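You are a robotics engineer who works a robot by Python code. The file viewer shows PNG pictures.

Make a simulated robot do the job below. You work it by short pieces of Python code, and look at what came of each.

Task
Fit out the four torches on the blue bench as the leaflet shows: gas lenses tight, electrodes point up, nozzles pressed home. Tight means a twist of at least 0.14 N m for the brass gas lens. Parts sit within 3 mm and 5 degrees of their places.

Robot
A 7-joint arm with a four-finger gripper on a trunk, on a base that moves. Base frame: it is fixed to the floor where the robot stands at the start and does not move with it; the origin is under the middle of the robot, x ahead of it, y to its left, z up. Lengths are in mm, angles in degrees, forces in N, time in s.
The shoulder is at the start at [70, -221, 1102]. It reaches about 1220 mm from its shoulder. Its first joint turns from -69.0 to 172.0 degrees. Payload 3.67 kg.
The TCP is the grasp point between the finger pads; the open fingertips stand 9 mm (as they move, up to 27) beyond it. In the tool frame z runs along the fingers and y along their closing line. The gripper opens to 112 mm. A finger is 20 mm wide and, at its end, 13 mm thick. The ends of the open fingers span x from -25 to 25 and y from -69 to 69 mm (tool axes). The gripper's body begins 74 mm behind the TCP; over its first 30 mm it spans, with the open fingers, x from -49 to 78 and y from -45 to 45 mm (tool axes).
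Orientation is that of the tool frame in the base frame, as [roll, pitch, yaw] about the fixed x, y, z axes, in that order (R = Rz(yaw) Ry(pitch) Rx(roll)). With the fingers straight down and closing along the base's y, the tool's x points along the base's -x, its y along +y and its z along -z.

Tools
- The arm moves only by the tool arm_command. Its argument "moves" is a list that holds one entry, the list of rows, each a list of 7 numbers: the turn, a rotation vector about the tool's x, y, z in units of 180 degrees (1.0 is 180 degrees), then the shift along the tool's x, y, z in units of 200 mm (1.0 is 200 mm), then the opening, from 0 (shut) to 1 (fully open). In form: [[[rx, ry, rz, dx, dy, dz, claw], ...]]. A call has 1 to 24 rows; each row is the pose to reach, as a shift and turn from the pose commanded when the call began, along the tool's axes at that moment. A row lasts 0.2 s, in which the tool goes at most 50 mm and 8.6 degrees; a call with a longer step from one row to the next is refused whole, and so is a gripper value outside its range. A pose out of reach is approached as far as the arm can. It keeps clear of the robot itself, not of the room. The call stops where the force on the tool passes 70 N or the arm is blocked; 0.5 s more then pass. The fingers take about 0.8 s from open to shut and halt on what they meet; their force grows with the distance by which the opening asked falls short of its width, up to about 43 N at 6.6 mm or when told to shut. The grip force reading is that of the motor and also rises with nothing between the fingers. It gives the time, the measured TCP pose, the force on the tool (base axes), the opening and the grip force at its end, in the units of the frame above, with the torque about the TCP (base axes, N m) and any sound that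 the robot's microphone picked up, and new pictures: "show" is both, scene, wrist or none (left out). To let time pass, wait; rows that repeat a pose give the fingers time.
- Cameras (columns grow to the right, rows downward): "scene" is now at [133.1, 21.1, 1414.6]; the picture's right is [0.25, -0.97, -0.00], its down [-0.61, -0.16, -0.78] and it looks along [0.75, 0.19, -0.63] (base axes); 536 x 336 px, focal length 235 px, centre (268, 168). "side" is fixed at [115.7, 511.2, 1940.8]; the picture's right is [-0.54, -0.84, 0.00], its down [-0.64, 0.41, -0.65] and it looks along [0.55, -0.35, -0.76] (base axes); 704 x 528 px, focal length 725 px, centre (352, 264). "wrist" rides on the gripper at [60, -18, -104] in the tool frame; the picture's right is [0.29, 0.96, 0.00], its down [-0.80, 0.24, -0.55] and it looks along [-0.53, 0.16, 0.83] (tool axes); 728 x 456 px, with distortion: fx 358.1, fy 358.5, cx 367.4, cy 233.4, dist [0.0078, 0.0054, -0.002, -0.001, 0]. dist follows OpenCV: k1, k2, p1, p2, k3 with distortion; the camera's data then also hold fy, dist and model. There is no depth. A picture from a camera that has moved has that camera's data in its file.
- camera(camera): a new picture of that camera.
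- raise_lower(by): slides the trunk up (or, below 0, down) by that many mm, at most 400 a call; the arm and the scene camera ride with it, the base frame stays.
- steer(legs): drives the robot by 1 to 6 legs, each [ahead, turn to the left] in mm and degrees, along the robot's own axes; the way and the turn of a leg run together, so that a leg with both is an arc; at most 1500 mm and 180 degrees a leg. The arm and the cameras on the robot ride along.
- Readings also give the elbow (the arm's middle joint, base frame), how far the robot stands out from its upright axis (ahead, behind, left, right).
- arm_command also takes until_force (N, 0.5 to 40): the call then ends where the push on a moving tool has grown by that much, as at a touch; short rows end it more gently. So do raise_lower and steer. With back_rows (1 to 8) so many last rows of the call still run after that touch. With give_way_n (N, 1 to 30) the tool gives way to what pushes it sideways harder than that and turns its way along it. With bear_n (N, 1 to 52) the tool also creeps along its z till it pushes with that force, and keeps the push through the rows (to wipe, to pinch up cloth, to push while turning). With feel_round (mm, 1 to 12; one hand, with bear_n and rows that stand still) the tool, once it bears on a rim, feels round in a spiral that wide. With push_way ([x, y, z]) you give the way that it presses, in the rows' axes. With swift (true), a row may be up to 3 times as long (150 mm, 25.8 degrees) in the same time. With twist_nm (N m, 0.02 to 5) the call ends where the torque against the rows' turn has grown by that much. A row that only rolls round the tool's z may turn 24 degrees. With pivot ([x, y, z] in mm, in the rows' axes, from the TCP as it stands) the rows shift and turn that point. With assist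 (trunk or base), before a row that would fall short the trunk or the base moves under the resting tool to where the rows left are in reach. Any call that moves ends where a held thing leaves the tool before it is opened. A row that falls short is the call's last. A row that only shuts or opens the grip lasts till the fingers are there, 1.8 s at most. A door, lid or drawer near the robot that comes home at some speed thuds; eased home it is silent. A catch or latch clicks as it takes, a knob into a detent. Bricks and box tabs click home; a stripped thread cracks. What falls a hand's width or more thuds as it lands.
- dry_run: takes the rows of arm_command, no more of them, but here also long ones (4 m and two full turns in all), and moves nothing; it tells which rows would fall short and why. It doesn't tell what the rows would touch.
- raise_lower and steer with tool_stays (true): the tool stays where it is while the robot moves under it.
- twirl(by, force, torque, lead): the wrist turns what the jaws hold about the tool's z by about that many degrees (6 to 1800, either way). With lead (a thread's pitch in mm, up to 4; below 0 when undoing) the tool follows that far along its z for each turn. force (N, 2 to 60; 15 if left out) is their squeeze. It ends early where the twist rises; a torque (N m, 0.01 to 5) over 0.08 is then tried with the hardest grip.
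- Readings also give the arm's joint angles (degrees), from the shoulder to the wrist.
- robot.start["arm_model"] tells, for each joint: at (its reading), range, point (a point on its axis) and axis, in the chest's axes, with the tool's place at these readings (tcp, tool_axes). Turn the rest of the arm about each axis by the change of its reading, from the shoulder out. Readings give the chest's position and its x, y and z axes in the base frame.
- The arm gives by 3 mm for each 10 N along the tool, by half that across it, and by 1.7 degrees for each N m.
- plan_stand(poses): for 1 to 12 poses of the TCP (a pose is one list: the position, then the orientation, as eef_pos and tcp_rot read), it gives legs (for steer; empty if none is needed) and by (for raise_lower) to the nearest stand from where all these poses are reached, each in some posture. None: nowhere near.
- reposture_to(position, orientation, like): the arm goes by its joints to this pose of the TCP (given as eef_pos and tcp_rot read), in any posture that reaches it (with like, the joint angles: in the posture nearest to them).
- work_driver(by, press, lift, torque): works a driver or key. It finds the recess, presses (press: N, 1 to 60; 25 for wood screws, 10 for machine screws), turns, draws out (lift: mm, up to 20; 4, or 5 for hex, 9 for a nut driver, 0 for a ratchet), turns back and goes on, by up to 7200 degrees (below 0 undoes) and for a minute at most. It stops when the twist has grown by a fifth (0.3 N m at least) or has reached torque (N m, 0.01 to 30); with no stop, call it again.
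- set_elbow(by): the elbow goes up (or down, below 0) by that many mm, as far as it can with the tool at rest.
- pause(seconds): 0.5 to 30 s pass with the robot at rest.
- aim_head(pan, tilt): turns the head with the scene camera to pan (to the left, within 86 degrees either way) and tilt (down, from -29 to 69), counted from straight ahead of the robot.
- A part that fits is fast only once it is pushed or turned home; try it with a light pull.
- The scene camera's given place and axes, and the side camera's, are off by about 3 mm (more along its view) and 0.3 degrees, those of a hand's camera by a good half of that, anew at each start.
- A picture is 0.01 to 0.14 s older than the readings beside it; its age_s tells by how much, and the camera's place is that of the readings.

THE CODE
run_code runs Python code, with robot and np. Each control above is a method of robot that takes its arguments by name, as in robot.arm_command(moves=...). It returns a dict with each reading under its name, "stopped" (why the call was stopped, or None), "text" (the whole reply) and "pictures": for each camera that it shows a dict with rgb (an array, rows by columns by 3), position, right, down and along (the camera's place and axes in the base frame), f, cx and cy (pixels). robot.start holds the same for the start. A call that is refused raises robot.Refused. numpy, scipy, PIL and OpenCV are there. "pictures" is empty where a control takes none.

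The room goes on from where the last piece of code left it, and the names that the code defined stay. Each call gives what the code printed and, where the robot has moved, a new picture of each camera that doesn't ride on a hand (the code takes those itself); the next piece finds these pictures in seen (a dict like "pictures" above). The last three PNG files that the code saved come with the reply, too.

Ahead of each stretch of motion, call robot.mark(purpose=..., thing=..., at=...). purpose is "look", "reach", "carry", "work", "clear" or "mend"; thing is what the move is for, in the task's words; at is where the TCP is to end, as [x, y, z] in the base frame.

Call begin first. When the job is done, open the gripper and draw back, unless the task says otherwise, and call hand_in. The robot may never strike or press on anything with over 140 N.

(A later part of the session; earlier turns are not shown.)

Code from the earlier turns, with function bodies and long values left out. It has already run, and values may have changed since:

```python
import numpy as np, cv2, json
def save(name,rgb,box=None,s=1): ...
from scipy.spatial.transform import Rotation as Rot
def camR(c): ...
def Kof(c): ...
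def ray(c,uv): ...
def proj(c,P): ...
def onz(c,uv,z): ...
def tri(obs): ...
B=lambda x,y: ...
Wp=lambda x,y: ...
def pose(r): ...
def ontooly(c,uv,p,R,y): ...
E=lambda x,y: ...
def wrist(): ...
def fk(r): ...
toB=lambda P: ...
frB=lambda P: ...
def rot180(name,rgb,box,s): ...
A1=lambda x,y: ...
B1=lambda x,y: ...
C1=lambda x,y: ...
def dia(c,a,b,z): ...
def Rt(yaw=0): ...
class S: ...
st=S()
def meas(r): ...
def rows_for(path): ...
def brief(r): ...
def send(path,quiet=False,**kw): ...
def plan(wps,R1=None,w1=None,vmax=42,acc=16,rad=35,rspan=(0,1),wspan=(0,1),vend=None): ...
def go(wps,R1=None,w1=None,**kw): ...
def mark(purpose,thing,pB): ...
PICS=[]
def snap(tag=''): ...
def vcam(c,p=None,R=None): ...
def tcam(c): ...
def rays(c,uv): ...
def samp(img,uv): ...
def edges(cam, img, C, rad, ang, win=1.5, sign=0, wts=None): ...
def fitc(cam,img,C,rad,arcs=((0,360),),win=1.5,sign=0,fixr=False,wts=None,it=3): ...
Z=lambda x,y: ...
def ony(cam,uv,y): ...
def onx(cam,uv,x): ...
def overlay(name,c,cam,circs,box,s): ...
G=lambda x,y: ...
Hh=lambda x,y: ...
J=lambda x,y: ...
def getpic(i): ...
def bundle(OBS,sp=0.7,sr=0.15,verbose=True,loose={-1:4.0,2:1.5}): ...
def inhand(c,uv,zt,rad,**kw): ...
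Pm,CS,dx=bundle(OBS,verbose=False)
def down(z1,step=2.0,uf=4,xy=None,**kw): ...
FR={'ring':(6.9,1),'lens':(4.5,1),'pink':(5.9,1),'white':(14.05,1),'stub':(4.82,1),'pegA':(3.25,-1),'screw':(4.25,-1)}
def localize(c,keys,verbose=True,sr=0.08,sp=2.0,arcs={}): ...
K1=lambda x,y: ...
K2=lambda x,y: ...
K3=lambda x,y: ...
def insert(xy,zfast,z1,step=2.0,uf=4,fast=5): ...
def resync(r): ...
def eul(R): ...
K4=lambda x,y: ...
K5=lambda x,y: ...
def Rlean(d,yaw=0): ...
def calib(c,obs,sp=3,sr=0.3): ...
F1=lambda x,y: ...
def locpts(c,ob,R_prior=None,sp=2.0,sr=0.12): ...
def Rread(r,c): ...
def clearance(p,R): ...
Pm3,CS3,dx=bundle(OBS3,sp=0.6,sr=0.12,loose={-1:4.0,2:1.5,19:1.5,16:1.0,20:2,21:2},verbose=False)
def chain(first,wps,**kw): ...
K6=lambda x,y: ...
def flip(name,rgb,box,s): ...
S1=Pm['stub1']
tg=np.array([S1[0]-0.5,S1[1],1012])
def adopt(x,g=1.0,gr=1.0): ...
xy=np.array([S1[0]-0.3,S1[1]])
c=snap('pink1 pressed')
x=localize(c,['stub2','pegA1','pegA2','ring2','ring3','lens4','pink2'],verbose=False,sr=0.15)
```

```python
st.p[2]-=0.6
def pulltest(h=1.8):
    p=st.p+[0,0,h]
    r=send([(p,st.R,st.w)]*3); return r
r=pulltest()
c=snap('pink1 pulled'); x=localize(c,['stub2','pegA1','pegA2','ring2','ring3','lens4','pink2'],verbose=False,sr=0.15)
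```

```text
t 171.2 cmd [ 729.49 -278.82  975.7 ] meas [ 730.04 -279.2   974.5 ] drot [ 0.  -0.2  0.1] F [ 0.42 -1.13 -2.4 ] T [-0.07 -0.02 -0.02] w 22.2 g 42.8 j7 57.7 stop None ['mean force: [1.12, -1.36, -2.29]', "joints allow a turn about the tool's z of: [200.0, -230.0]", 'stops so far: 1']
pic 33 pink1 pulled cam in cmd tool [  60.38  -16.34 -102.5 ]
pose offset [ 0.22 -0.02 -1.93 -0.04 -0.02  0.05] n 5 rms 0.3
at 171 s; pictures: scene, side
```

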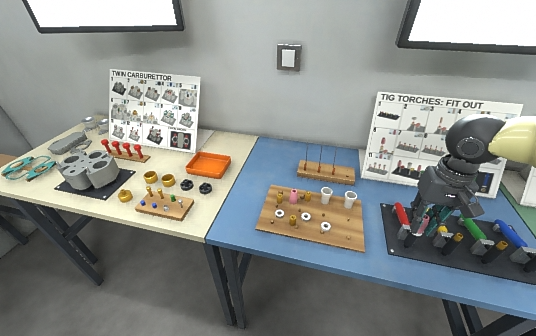

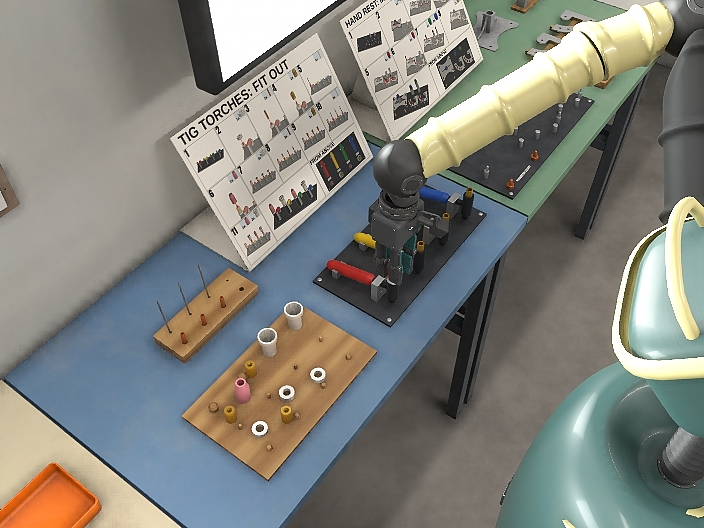

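```python
PEG=[((722.1-0.28*k,-131.85+72.03*k),5.8,863) for k in range(4)]+[((784-0.28*k,-131.6+72.03*k),3.8,866) for k in range(4)]+[((844.3-0.28*k,-131.4+72.03*k),8,867) for k in range(4)]
cam=vcam(PICS[28],PICS[28]['cp']+[1.07,.33,-.56])
print([onz(cam,Wp(*q),864.5) for q in [(536,174),(811,257),(1058,328),(1277,391)]],onz(CS3[19],Wp(1391,172),864.5),onz(CS3[19],Wp(1190,108),864.5))
LEFT={k:(Pm[k][:2],{'ring':13,'lens':9.5,'pink':12.5,'whit':17}[k[:4]],Pm[k][2]) for k in ['ring2','ring3','ring4','lens2','lens3','lens4','pink2','white1','white2']}
def clr(k,yaw,tipz,op,present,wmin):
    C=Pm[k][:2]; Rm=Rot.from_euler('z',yaw,degrees=True).as_matrix()[:2,:2]; best=(99,'')
    for nm,(q,rad,top) in [('peg%d'%i,o) for i,o in enumerate(PEG)]+[(j,LEFT[j]) for j in present if j!=k]:
        if top<tipz-1.5: continue
        d=np.abs(Rm.T@(np.array(q)-C)); th=13+(top-tipz)*0.2
        lo=np.array([0,wmin/2]);hi=np.array([25.5,op/2+th])
        g=np.linalg.norm(d-np.clip(d,lo,hi))-rad
        if g<best[0]: best=(round(float(g),1),nm)
    return best
pres=list(LEFT)
for k,tipz,op,wm in [('ring2',856,34,22),('ring3',856,34,22),('ring4',856,34,22),('lens2',866,28,15),('lens3',866,28,15),('lens4',866,28,15),('white1',868,44,22),('pink2',868,34,22),('white2',868,44,22)]:
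    print(k,[(y,*clr(k,y,tipz,op,pres,wm)) for y in range(-60,91,15)]); pres.remove(k)
```

```text
[array([ 784.22, -130.27,  864.5 ]), array([783.92, -59.58, 864.5 ]), array([782.95,  12.08, 864.5 ]), array([782.25,  82.97, 864.5 ])] [842.58  85.29 864.5 ] [844.48  13.01 864.5 ]
ring2 [(-60, -5.8, 'peg1'), (-45, -2.2, 'peg1'), (-30, 3.2, 'peg1'), (-15, 1.7, 'peg1'), (0, -3.6, 'peg1'), (15, -5.8, 'peg1'), (30, -5.8, 'peg1'), (45, -5.8, 'peg1'), (60, -5.8, 'peg1'), (75, -5.8, 'peg1'), (90, -5.8, 'peg1')]
ring3 [(-60, -3.8, 'peg6'), (-45, -3.8, 'peg6'), (-30, -3.8, 'peg6'), (-15, -3.8, 'peg6'), (0, -5.7, 'lens2'), (15, -4.0, 'lens2'), (30, -0.4, 'lens2'), (45, 0.1, 'lens2'), (60, -2.4, 'lens2'), (75, -7.8, 'lens2'), (90, -3.8, 'peg6')]
ring4 [(-60, -4.4, 'lens2'), (-45, -3.8, 'peg7'), (-30, -3.8, 'peg7'), (-15, -3.8, 'peg7'), (0, -1.4, 'lens2'), (15, -3.8, 'peg3'), (30, -5.8, 'peg3'), (45, -3.4, 'peg3'), (60, -1.4, 'peg3'), (75, -3.8, 'peg7'), (90, -4.7, 'peg3')]
lens2 [(-60, 11.9, 'peg6'), (-45, 16.0, 'peg6'), (-30, 21.5, 'peg6'), (-15, 24.3, 'peg6'), (0, 21.9, 'peg6'), (15, 16.8, 'peg6'), (30, 12.0, 'peg6'), (45, 14.6, 'peg6'), (60, 20.0, 'peg6'), (75, 22.0, 'peg6'), (90, 20.4, 'peg6')]
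lens3 [(-60, -3.8, 'peg7'), (-45, -6.4, 'peg11'), (-30, -7.4, 'pink2'), (-15, -8.9, 'pink2'), (0, -4.6, 'pink2'), (15, -3.8, 'peg7'), (30, -4.8, 'pink2'), (45, -9.3, 'pink2'), (60, -6.9, 'pink2'), (75, -3.8, 'peg7'), (90, -3.8, 'peg7')]
lens4 [(-60, -8.0, 'peg10'), (-45, -8.0, 'peg10'), (-30, -8.0, 'peg10'), (-15, -8.0, 'peg10'), (0, -8.0, 'peg10'), (15, -8.0, 'peg10'), (30, -8.0, 'peg10'), (45, -8.0, 'peg10'), (60, -6.6, 'pink2'), (75, -1.5, 'pink2'), (90, -5.1, 'peg10')]
white1 [(-60, 3.0, 'peg8'), (-45, 2.9, 'peg8'), (-30, 2.8, 'peg8'), (-15, 2.8, 'peg8'), (0, 2.8, 'peg8'), (15, 2.7, 'peg8'), (30, 2.8, 'peg8'), (45, 2.8, 'peg8'), (60, 2.8, 'peg8'), (75, 2.9, 'peg8'), (90, 2.9, 'peg8')]
pink2 [(-60, 1.5, 'peg10'), (-45, 7.2, 'peg10'), (-30, 1.8, 'peg10'), (-15, -2.0, 'peg10'), (0, -7.7, 'peg10'), (15, -6.5, 'peg10'), (30, -2.9, 'peg10'), (45, -1.6, 'peg10'), (60, -2.7, 'peg10'), (75, -6.3, 'peg10'), (90, -8.0, 'peg10')]
white2 [(-60, 2.9, 'peg9'), (-45, 2.9, 'peg9'), (-30, 2.9, 'peg9'), (-15, 2.9, 'peg9'), (0, 2.9, 'peg9'), (15, 3.0, 'peg9'), (30, 3.0, 'peg9'), (45, 3.0, 'peg9'), (60, 3.0, 'peg9'), (75, 3.0, 'peg9'), (90, 3.0, 'peg9')]
at 171 s; pictures: none, as the robot has not moved
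```

```python
t=tcam(PICS[5])
print([onx(t,Wp(*q),24).round(1) for q in [(642,226),(632,258),(612,287),(540,310),(533,370)]])
def part_fix(c,k,arcs=((0,360),)):
    rad,sg=FR[k.rstrip('0123456789')]; C,rr,e,_=fitc(vcam(c),c['rgb'],Pm[k],rad,sign=sg,win=2.2,arcs=arcs); print(k,'seen',C,'map',Pm[k],rr,e); return C
mark('clear','pink nozzle',[st.p[0],st.p[1],1035])
send([(st.p.copy(),st.R,36)],quiet=True)
k='ring2'; Rg=Rt(-24.6); P=Pm[k]
mark('reach','white insulator ring',[P[0],P[1],886.3])
go([[st.p[0],st.p[1],1045],[P[0],P[1]-20,1000],[P[0],P[1],925]],R1=Rg,w1=32,rad=22,rspan=(0.25,0.9),acc=14)
c=snap('ring2 hover'); save('w.png',c['rgb'],None,2)
C=part_fix(c,k)
x=localize(c,['ring2','pegA1','pegA2','ring3','lens2','ring4','lens4'],verbose=False,sr=0.15); print(eul(Rread(st.r,c)))
```

```text
[array([ 24. , -24. ,  23.6]), array([ 24. , -23.7,   6.1]), array([ 24. , -24.9,  -7.8]), array([ 24. , -31.9, -21.4]), array([ 24. , -29.3, -36.3])]
t 174.6 cmd [740.98 -68.57 925.  ] meas [741.42 -67.91 924.5 ] drot [ 0.1  -0.27 -0.2 ] F [ 0.28 -0.11  0.  ] T [-0.    0.02 -0.02] w 32.1 g 0.1 j7 97.8 stop None ["joints allow a turn about the tool's z of: [140.0, -280.0]", 'stops so far: 1']
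pic 34 ring2 hover cam in cmd tool [  61.37  -16.29 -105.3 ]
ring2 seen [741.48 -70.61 864.67] map [740.98 -68.57 864.67] 6.95 0.008
pose offset [-0.73  2.11  0.48 -0.04 -0.08 -0.2 ] n 6 rms 0.61
[  0.13  -0.13 -24.79]
at 175 s; pictures: scene, side, w.png
```

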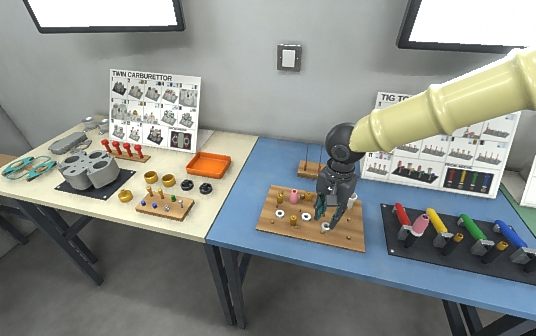

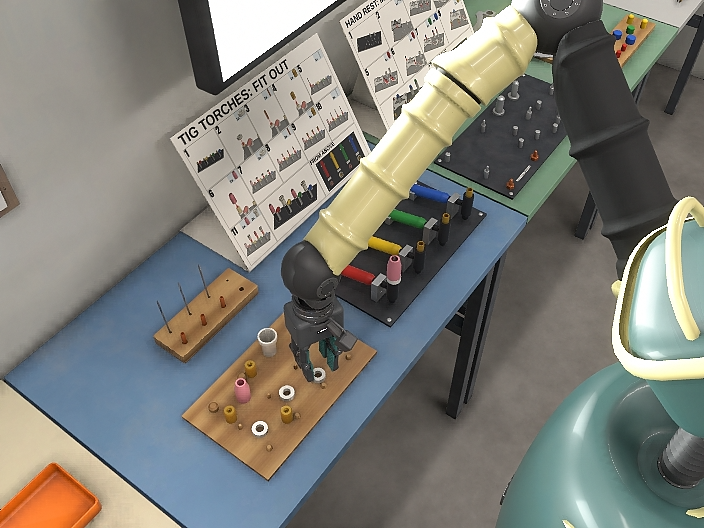

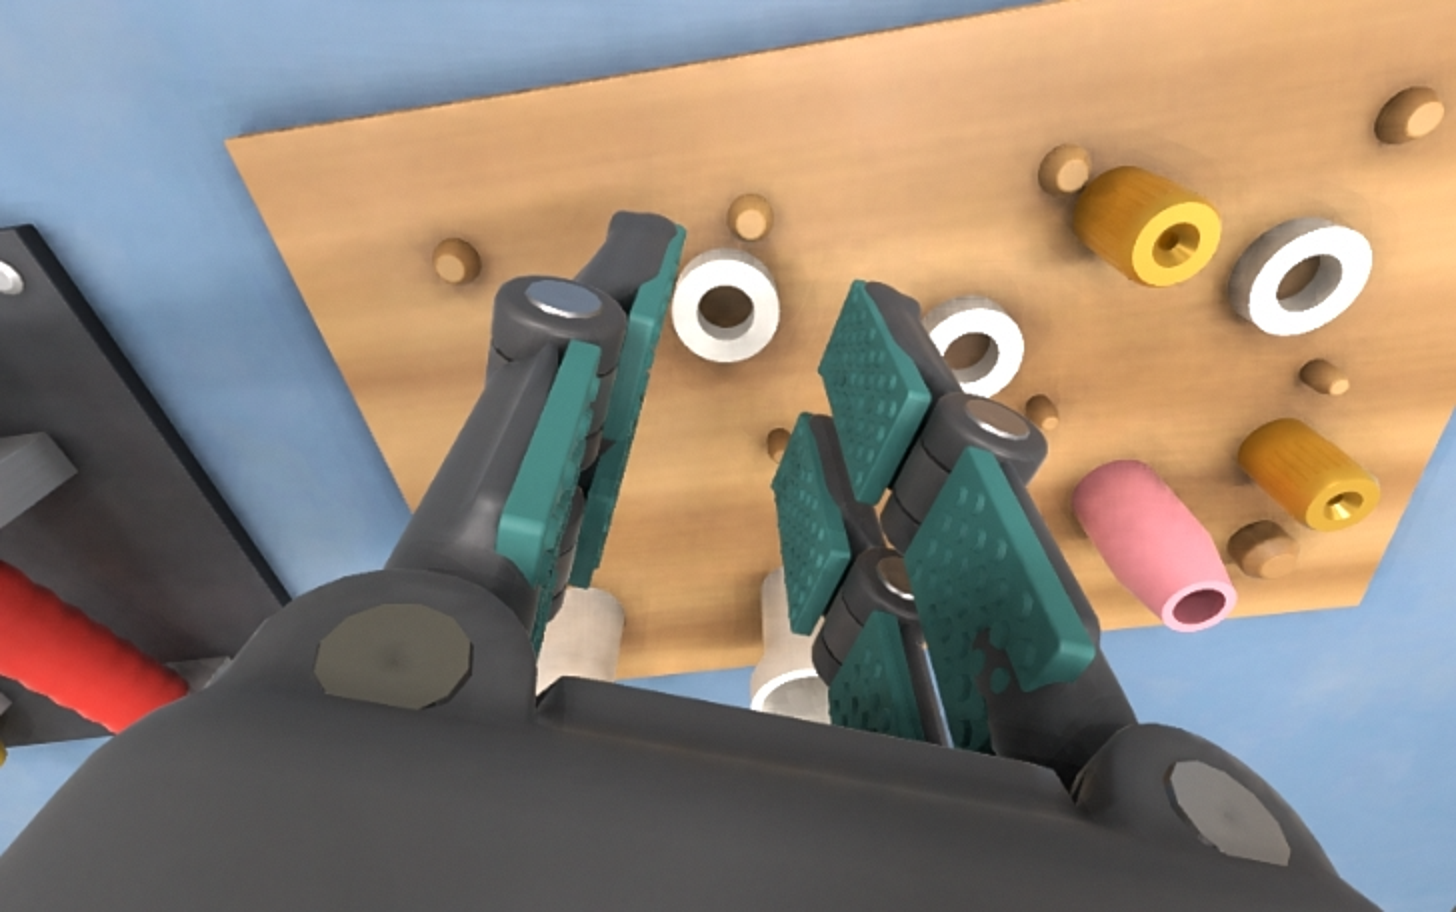

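```python
adopt(x,0.8,0.6)
def grab(tg,Rg,wopen,wshut,via=14):
    path=plan([tg+[0,0,via],tg],R1=Rg,w1=wopen,acc=12,rspan=(0,.5),wspan=(0,.5)); path+=[(tg,Rg,wshut)]
    return send(path)
tg=np.r_[P[:2],886.3]+Rg@np.array([0.5,0,0])
r=grab(tg,Rg,32,18.5)
c=snap('ring2 gripped'); save('a.png',c['rgb'],(300,100,440,260),7)
def ring_inhand(c,x0=0):
    uv=proj(tcam(c),[x0,0,21.7]); out=[inhand(c,uv,zt,7,sign=1) for zt in (21,22,23)]; print(out); return out
o=ring_inhand(c)
x=localize(c,['pegA1','pegA2','ring3','lens2','ring4'],verbose=False,sr=0.15)
```

```text
t 176.7 cmd [740.53 -68.37 886.3 ] meas [742.25 -69.09 885.1 ] drot [ 0.27 -0.12  0.3 ] F [0.02 0.32 0.1 ] T [-0.   -0.01 -0.01] w 22.2 g 16.8 j7 99.6 stop None ["joints allow a turn about the tool's z of: [130.0, -280.0]", 'stops so far: 1']
pic 35 ring2 gripped cam in cmd tool [  60.64  -16.88 -102.8 ]
[(array([-0.58, -0.03, 21.  ]), 6.98, 0.081), (array([-1.08,  0.12, 22.  ]), 7.03, 0.081), (array([-1.58,  0.26, 23.  ]), 7.09, 0.081)]
pose offset [ 0.3  -0.58 -0.89  0.   -0.11  0.31] n 4 rms 0.7
at 177 s; pictures: scene, side, a.png
```

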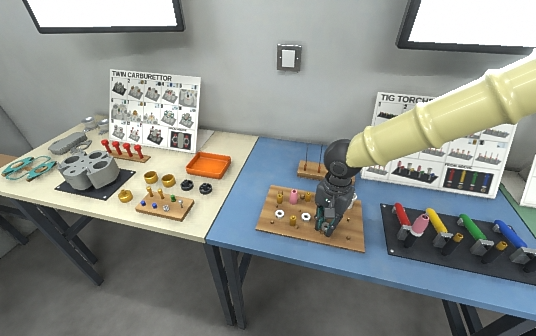

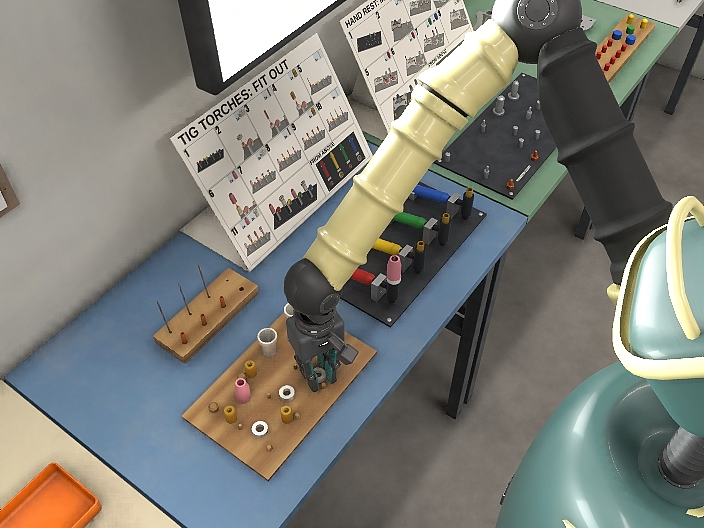

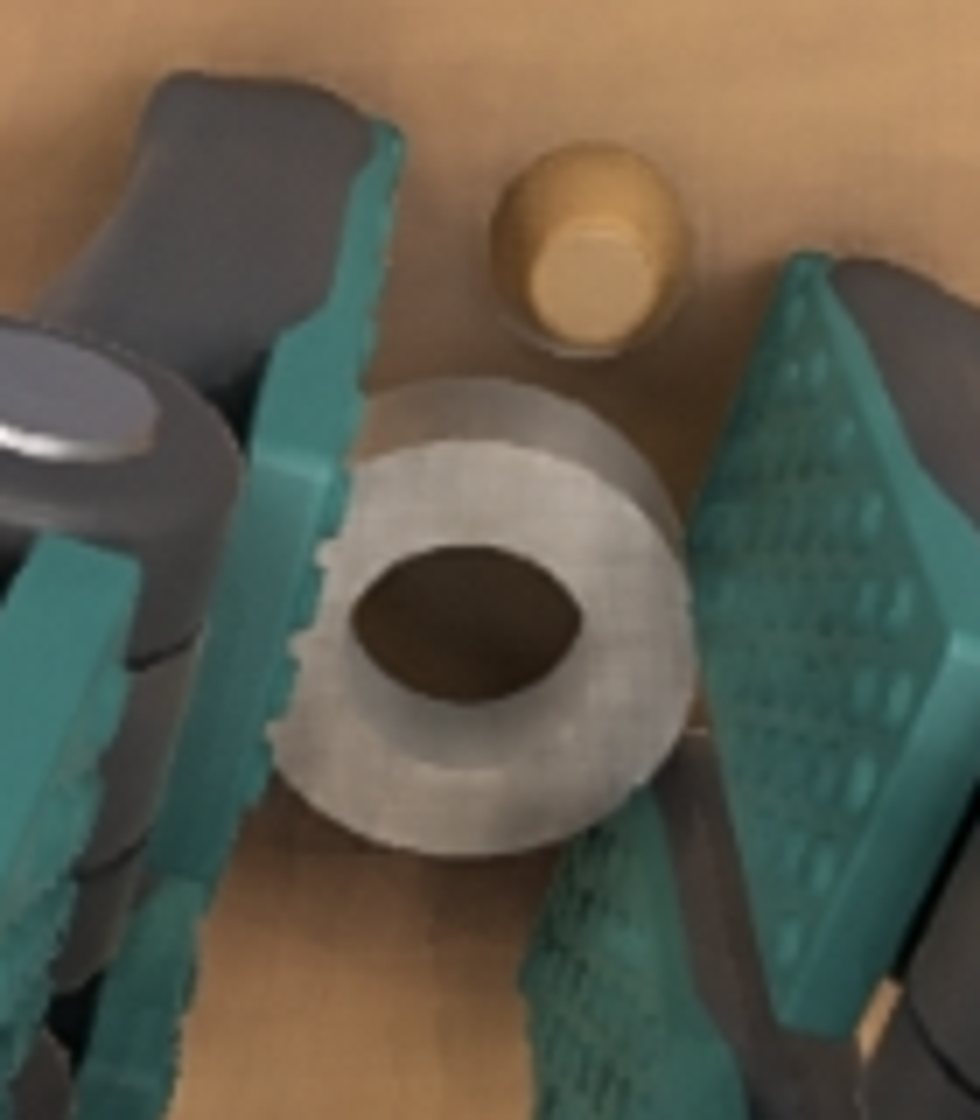

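```python
adopt(x,0.8,0.8)
FR['noz']=(6.0,1); Pm['noz1']=np.r_[Pm['stub1'][:2],982.3]
Pm['stub3']=np.array([730.4,-458.9,941.8]); Pm['stub4']=np.array([730.7,-549.0,941.8])
def carry_to(xy,zhi,zlow,R1=None,zup=960,**kw):
    p=st.p.copy(); R1=Rt(0) if R1 is None else R1
    wps=[[p[0],p[1],zup],[0.5*(p[0]+xy[0]),max(-215,0.5*(p[1]+xy[1])),zhi],[xy[0],xy[1],zhi],[xy[0],xy[1],zlow]]
    return go(wps,R1=R1,rad=30,acc=14,rspan=(0.12,0.7),**kw)
S=Pm['stub2']; xy=S[:2]+[-0.55,0]
mark('carry','white insulator ring',[xy[0],xy[1],955])
r=carry_to(xy,1042,979)
c=snap('ring2 low'); save('w.png',c['rgb'],None,2)
for k in ['stub3','noz1']: part_fix(c,k)
x=localize(c,['stub3','screw1','pegA1','noz1'],sr=0.1); print(eul(Rread(st.r,c)))
overlay('a.png',c,vcam(c),[(S,6.3),(S-[0,0,16.5],6.3),(S-[0,0,16.5],10.4)],(310,100,450,240),8)
```

```text
t 180.0 cmd [ 729.55 -368.76  979.  ] meas [ 728.05 -370.34  978.2 ] drot [-0.  -0.2 -0. ] F [ 0.5  -0.09 -0.1 ] T [-0.03 -0.03  0.01] w 22.2 g 16.3 j7 49.3 stop None ["joints allow a turn about the tool's z of: [220.0, -220.0]", 'stops so far: 1']
pic 36 ring2 low cam in cmd tool [  60.12  -17.46 -103.7 ]
stub3 seen [ 731.47 -458.    941.8 ] map [ 730.4 -458.9  941.8] 4.83 0.01
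noz1 seen [ 730.57 -278.15  982.3 ] map [ 729.79 -278.62  982.3 ] 5.98 0.005
   stub3 [1.07 0.9  0.  ] 4.83 0.01
   screw1 [1.35 0.73 0.  ] 4.3 0.082
   pegA1 [0.54 1.47 0.  ] 3.28 0.07
   noz1 [0.77 0.47 0.  ] 5.98 0.012
pose offset [-1.04 -0.52  0.27 -0.17  0.03 -0.15] n 4 rms 0.86
[-0.04 -0.16 -0.01]
at 180 s; pictures: scene, side, w.png, a.png
```

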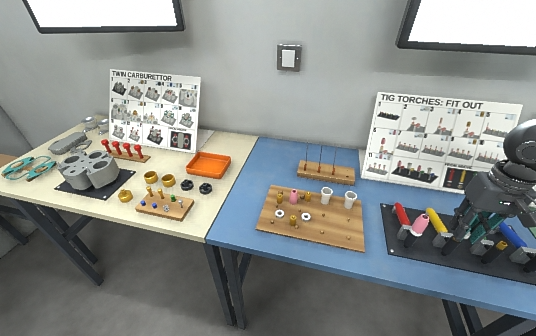

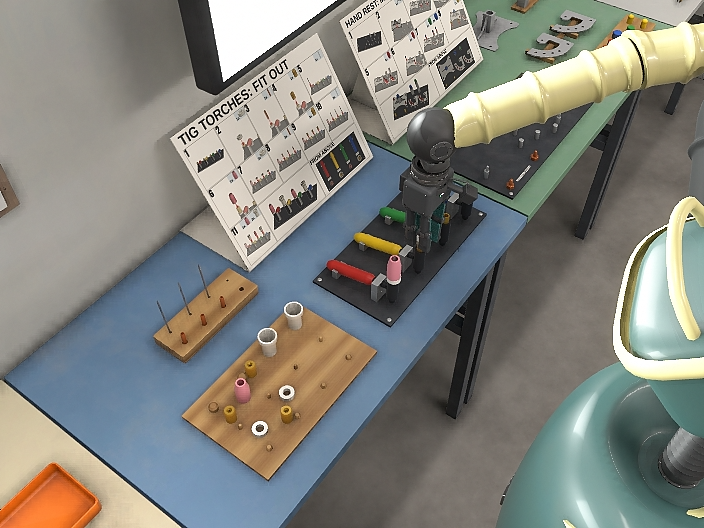

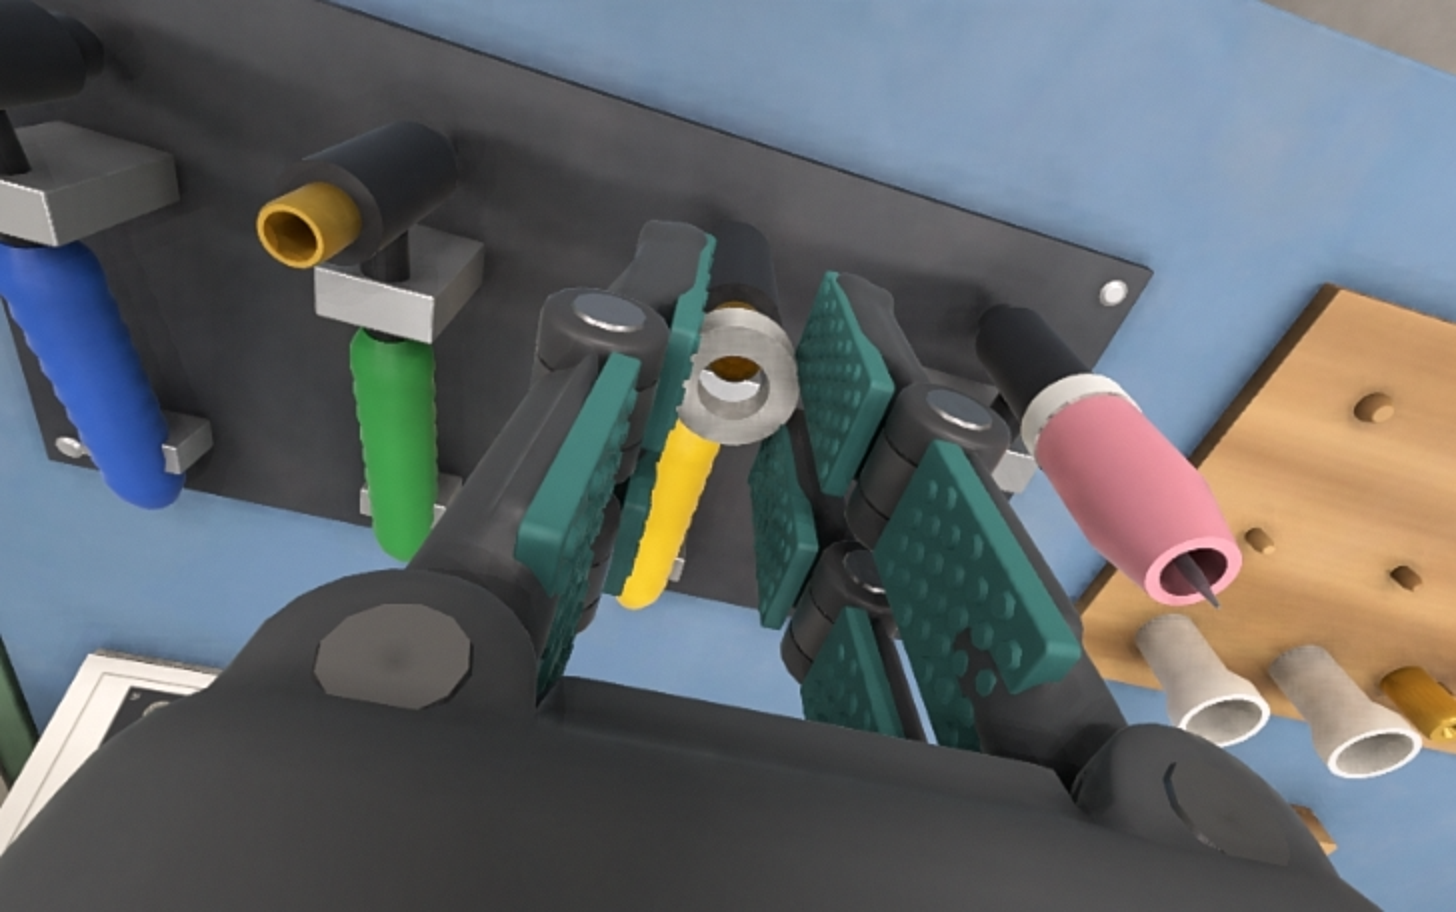

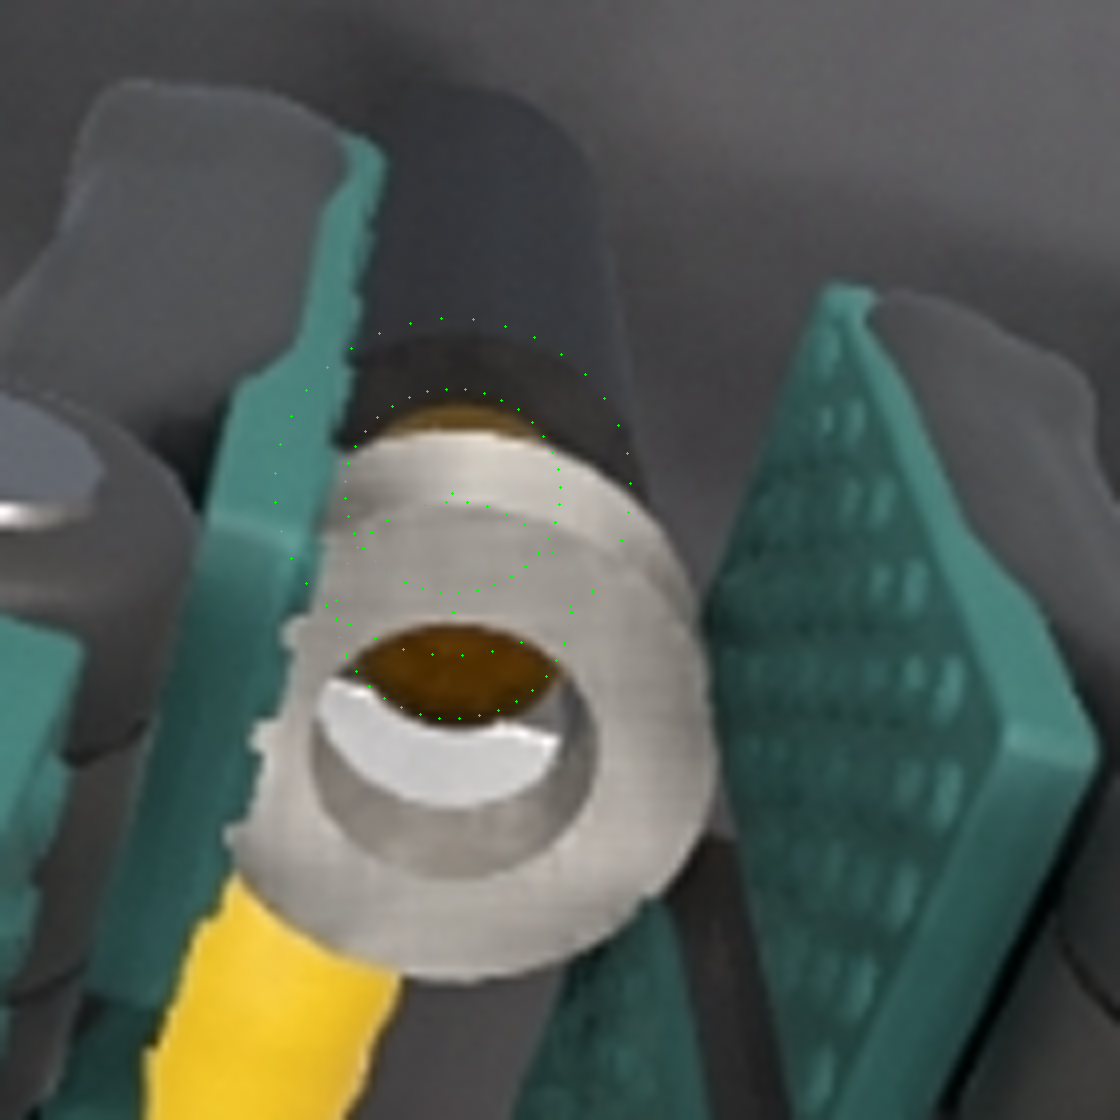

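```python
st.p=st.p+np.array([-0.95,-0.45,0.2])
r=insert(xy,1100,952.5,step=2,uf=4)
c=snap('ring2 seated'); save('a.png',c['rgb'],(300,100,460,250),7)
x=localize(c,['stub2','stub3','screw1','pegA1','noz1'],sr=0.1)
```

```text
t 183.4 cmd [ 729.55 -368.76  956.  ] meas [ 731.5 -368.9  956. ] drot [-0.  -0.2 -0. ] F [ 0.58 -0.44  2.1 ] T [ 0.01  0.01 -0.03] w 22.2 g 17.0 j7 49.9 stop stopped in row 14: the force on the tool changed by as much as was asked; the commanded pose now lies on the row's line, as far along as the tool got ["joints allow a turn about the tool's z of: [220.0, -220.0]", 'stops so far: 1', "stopped in row 14: the force on the tool changed by as much as was asked; the commanded pose now lies on the row's line, as far along as the tool got"]
pic 37 ring2 seated cam in cmd tool [  59.29  -16.71 -104.8 ]
   stub2 [-0.15 -0.4   0.  ] 4.85 0.005
   stub3 [-0.07 -0.62  0.  ] 4.86 0.005
   screw1 [-0.03 -0.23  0.  ] 4.32 0.086
   pegA1 [-0.85  0.76  0.  ] 3.3 0.085
   noz1 [-0.29 -0.13  0.  ] 6.02 0.077
pose offset [ 0.34  0.57 -0.25 -0.11 -0.   -0.15] n 5 rms 0.92
at 183 s; pictures: scene, side, a.png
```

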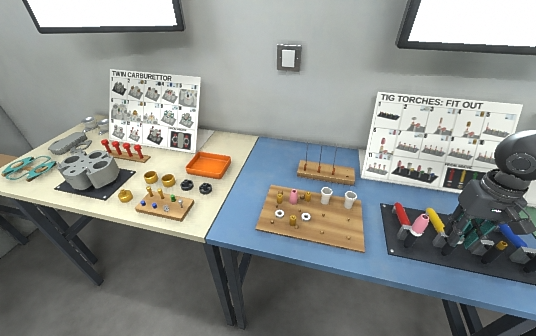

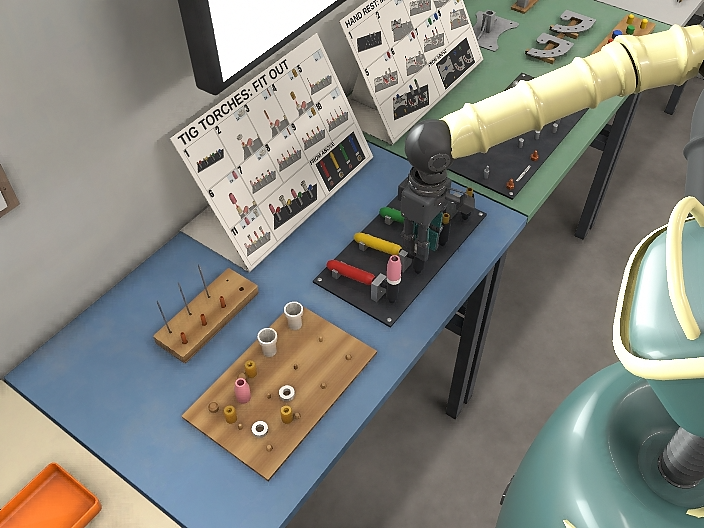

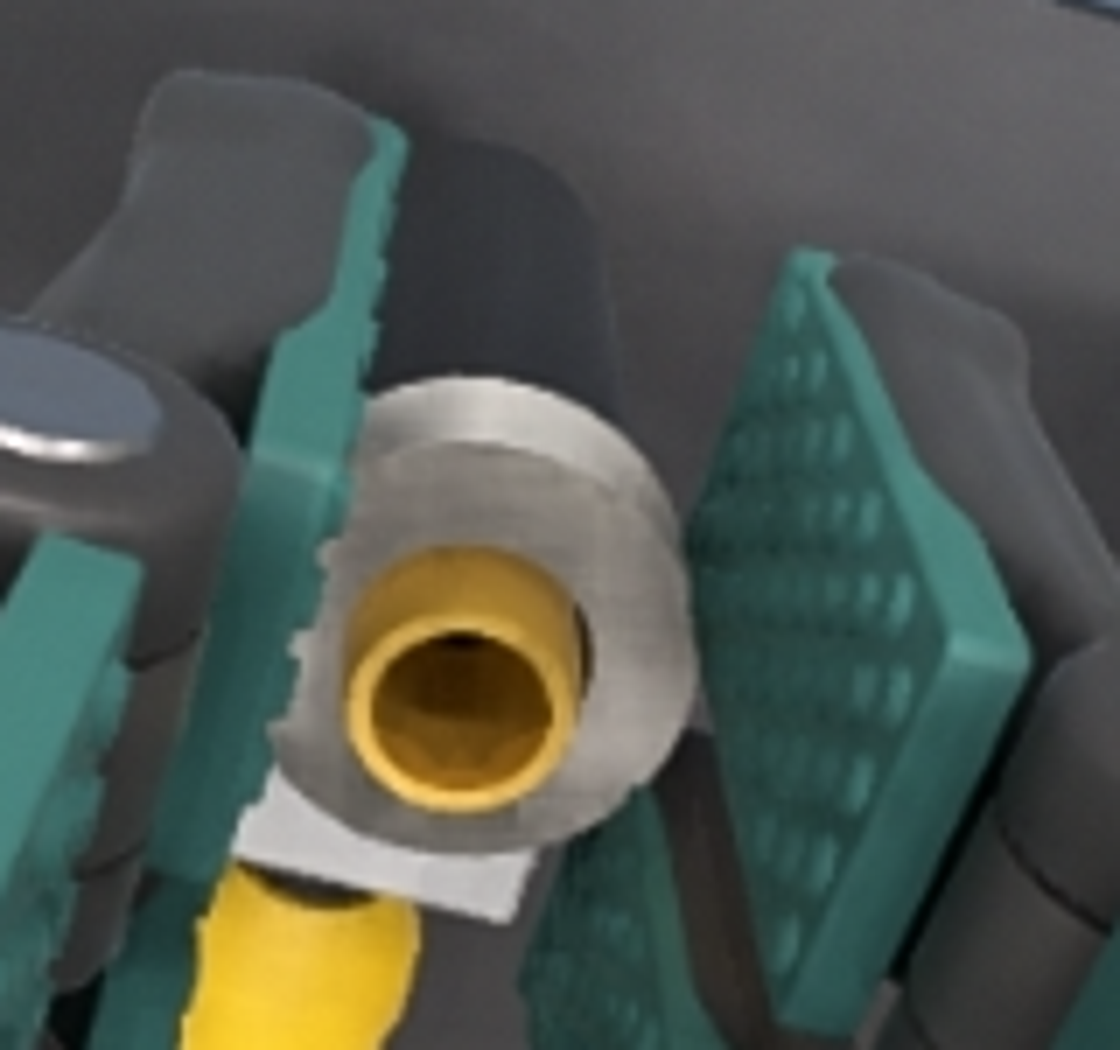

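```python
st.p=st.p+np.array([0.2,0.4,-0.5]); st.R=Rot.from_rotvec([-0.05,0,-0.1],degrees=True).as_matrix()@st.R
def fetch(P,Rg,zh,w1,zhi=1040,vedge=-215):
    p=st.p.copy()
    wps=[[p[0],p[1],zhi]]+([[0.5*(p[0]+P[0]),vedge,zhi]] if p[1]<vedge-30 else [])+[[P[0],P[1],zh+55],[P[0],P[1],zh]]
    return go(wps,R1=Rg,w1=w1,rad=24,rspan=(0.2,0.85),wspan=(0.15,0.6),acc=14)
mark('clear','white insulator ring',[st.p[0],st.p[1],1035])
send([(st.p.copy(),st.R,32)],quiet=True)
k='ring3'; Rg=Rt(44); P=Pm[k]
mark('reach','white insulator ring',[P[0],P[1],886.3])
r=fetch(P,Rg,922,31)
c=snap('ring3 hover'); save('w.png',c['rgb'],None,2)
C=part_fix(c,k)
x=localize(c,['ring3','ring4','lens2','lens3','lens4','pink2','white2'],sr=0.15); print(eul(Rread(st.r,c)),r['joint angles'])
```

```text
t 188.0 cmd [761.54  -9.22 922.  ] meas [763.13 -11.12 923.1 ] drot [ 0.14 -0.    0.  ] F [-0.22 -0.56  0.8 ] T [-0.01 -0.01  0.  ] w 32.3 g 0.0 j7 34.0 stop None ["joints allow a turn about the tool's z of: [190.0, -210.0]", 'stops so far: 1']
pic 38 ring3 hover cam in cmd tool [  59.08  -19.44 -105.5 ]
ring3 seen [760.58  -9.4  864.67] map [761.54  -9.22 864.67] 6.94 0.008
   ring3 [-0.95 -0.17  0.  ] 6.94 0.007
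   ring4 [-0.14  0.6   0.  ] 7.56 0.465
   lens2 [ 2.03 -0.16  0.  ] 4.28 0.312
   lens3 [-1.16 -0.93  0.  ] 4.44 0.067
   lens4 [ 0.88 -0.89  0.  ] 4.5 0.242
   pink2 [-1.67 -0.83  0.  ] 5.89 0.006
   white2 [-1.17  0.25  0.  ] 14.01 0.072
pose offset [ 0.75 -0.28  0.78  0.2   0.02 -0.02] n 4 rms 0.81
[ 0.07 -0.07 44.03] [127.2, 20.7, 53.2, 117.7, -64.7, -57.6, 34.0]
at 188 s; pictures: scene, side, w.png
```

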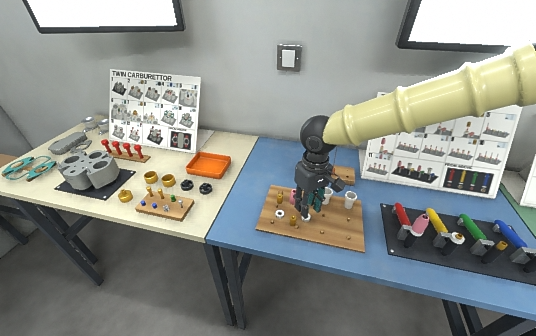

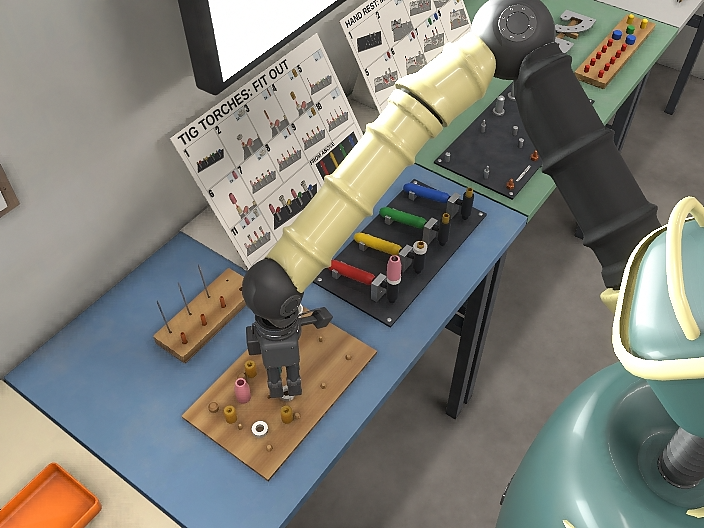

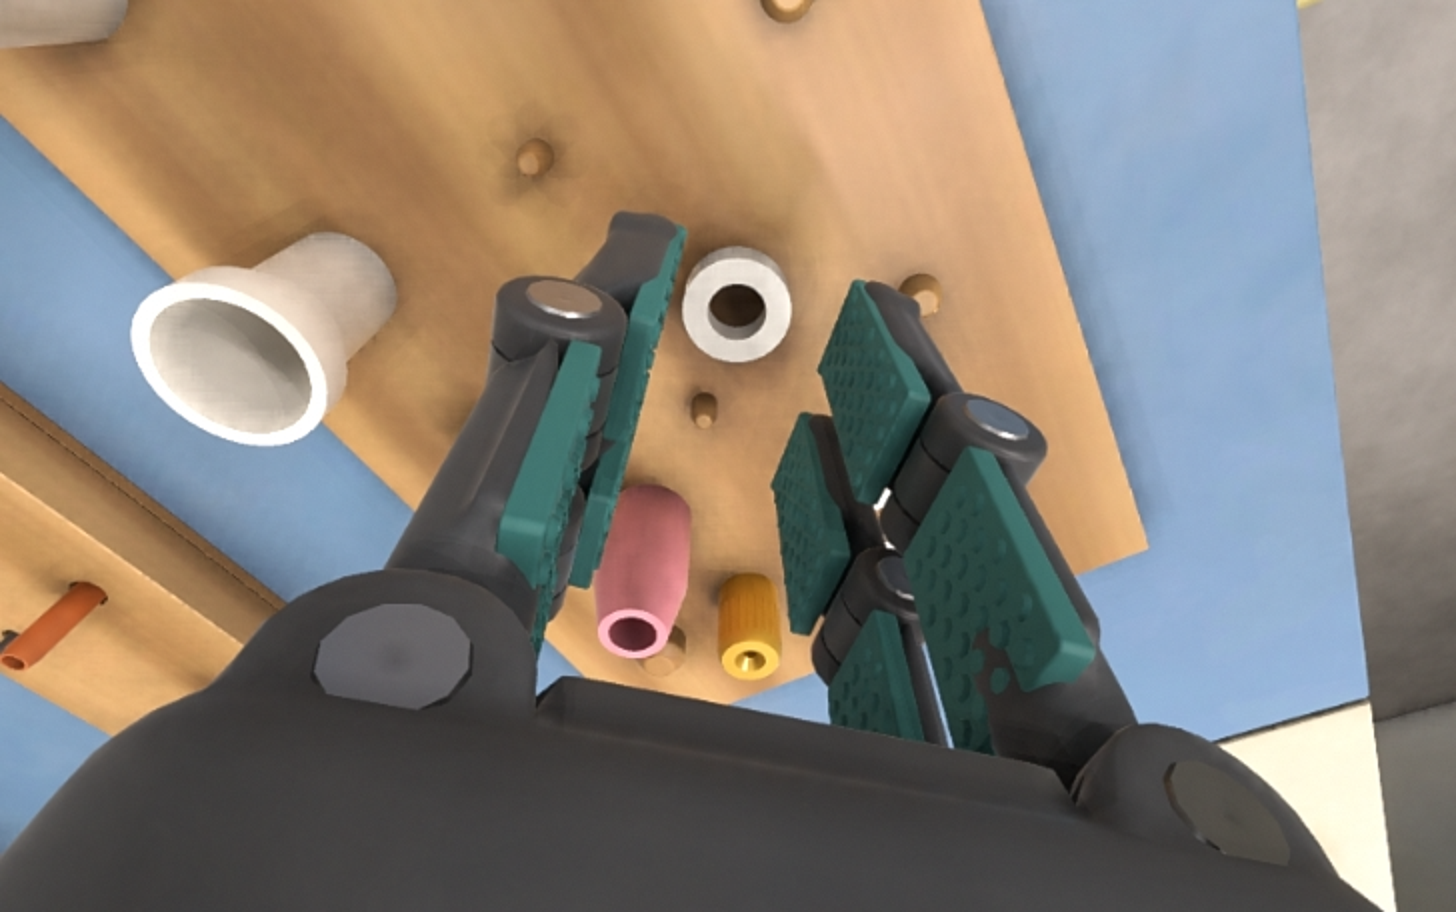

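```python
st.p=st.p+np.array([0.65,-0.1,0.4])
tg=np.r_[P[:2],886.0]+Rg@np.array([0.5,0,0])
r=grab(tg,Rg,31,18.5)
c=snap('ring3 gripped'); o=ring_inhand(c)
assert 21<r['width']<24 and abs(r['contact_force'][2])<6
hx=o[0][0][0]
S=Pm['stub3']; xy=S[:2]+[-0.55,0]
mark('carry','white insulator ring',[xy[0],xy[1],955])
r=carry_to(xy,1042,979)
c=snap('ring3 low'); save('w.png',c['rgb'],None,2); o=ring_inhand(c)
x=localize(c,['stub4','stub2','screw1','noz1'],sr=0.1); print(eul(Rread(st.r,c)))
overlay('a.png',c,vcam(c),[(S,6.3),(S-[0,0,16.5],6.3),(S-[0,0,16.5],10.4)],(310,100,450,240),8)
```

```text
t 189.9 cmd [761.18  -9.57 886.  ] meas [761.81 -10.07 887.7 ] drot [0.21 0.07 0.  ] F [-0.09 -0.5  -0.5 ] T [ 0.02 -0.01  0.04] w 22.4 g 20.9 j7 35.8 stop None ["joints allow a turn about the tool's z of: [190.0, -210.0]", 'stops so far: 1']
pic 39 ring3 gripped cam in cmd tool [  59.05  -18.67 -105.4 ]
[(array([-0.05, -0.04, 21.  ]), 7.02, 0.003), (array([-0.54,  0.11, 22.  ]), 7.08, 0.004), (array([-1.03,  0.26, 23.  ]), 7.13, 0.003)]
t 194.2 cmd [ 729.85 -458.9   979.  ] meas [ 729.33 -458.58  978.6 ] drot [ 0.2 -0.  -0. ] F [-0.29 -0.21 -0.4 ] T [ 0.01  0.03 -0.01] w 22.4 g 20.0 j7 40.8 stop None ["joints allow a turn about the tool's z of: [130.0, -210.0]", 'stops so far: 1']
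pic 40 ring3 low cam in cmd tool [  60.05  -16.81 -102.8 ]
[(array([-0.07, -0.  , 21.  ]), 7.05, 0.004), (array([-0.56,  0.14, 22.  ]), 7.11, 0.004), (array([-1.05,  0.29, 23.  ]), 7.17, 0.004)]
   stub4 [1.38 0.01 0.  ] 4.87 0.002
   stub2 [1.   1.33 0.  ] 4.87 0.04
   screw1 [1.49 0.69 0.  ] 4.35 0.079
   noz1 [1.06 0.51 0.  ] 6.23 0.287
pose offset [-0.7  -0.81 -1.06  0.17  0.08 -0.  ] n 3 rms 0.87
[ 0.1   0.09 -0.02]
at 194 s; pictures: scene, side, w.png, a.png
```

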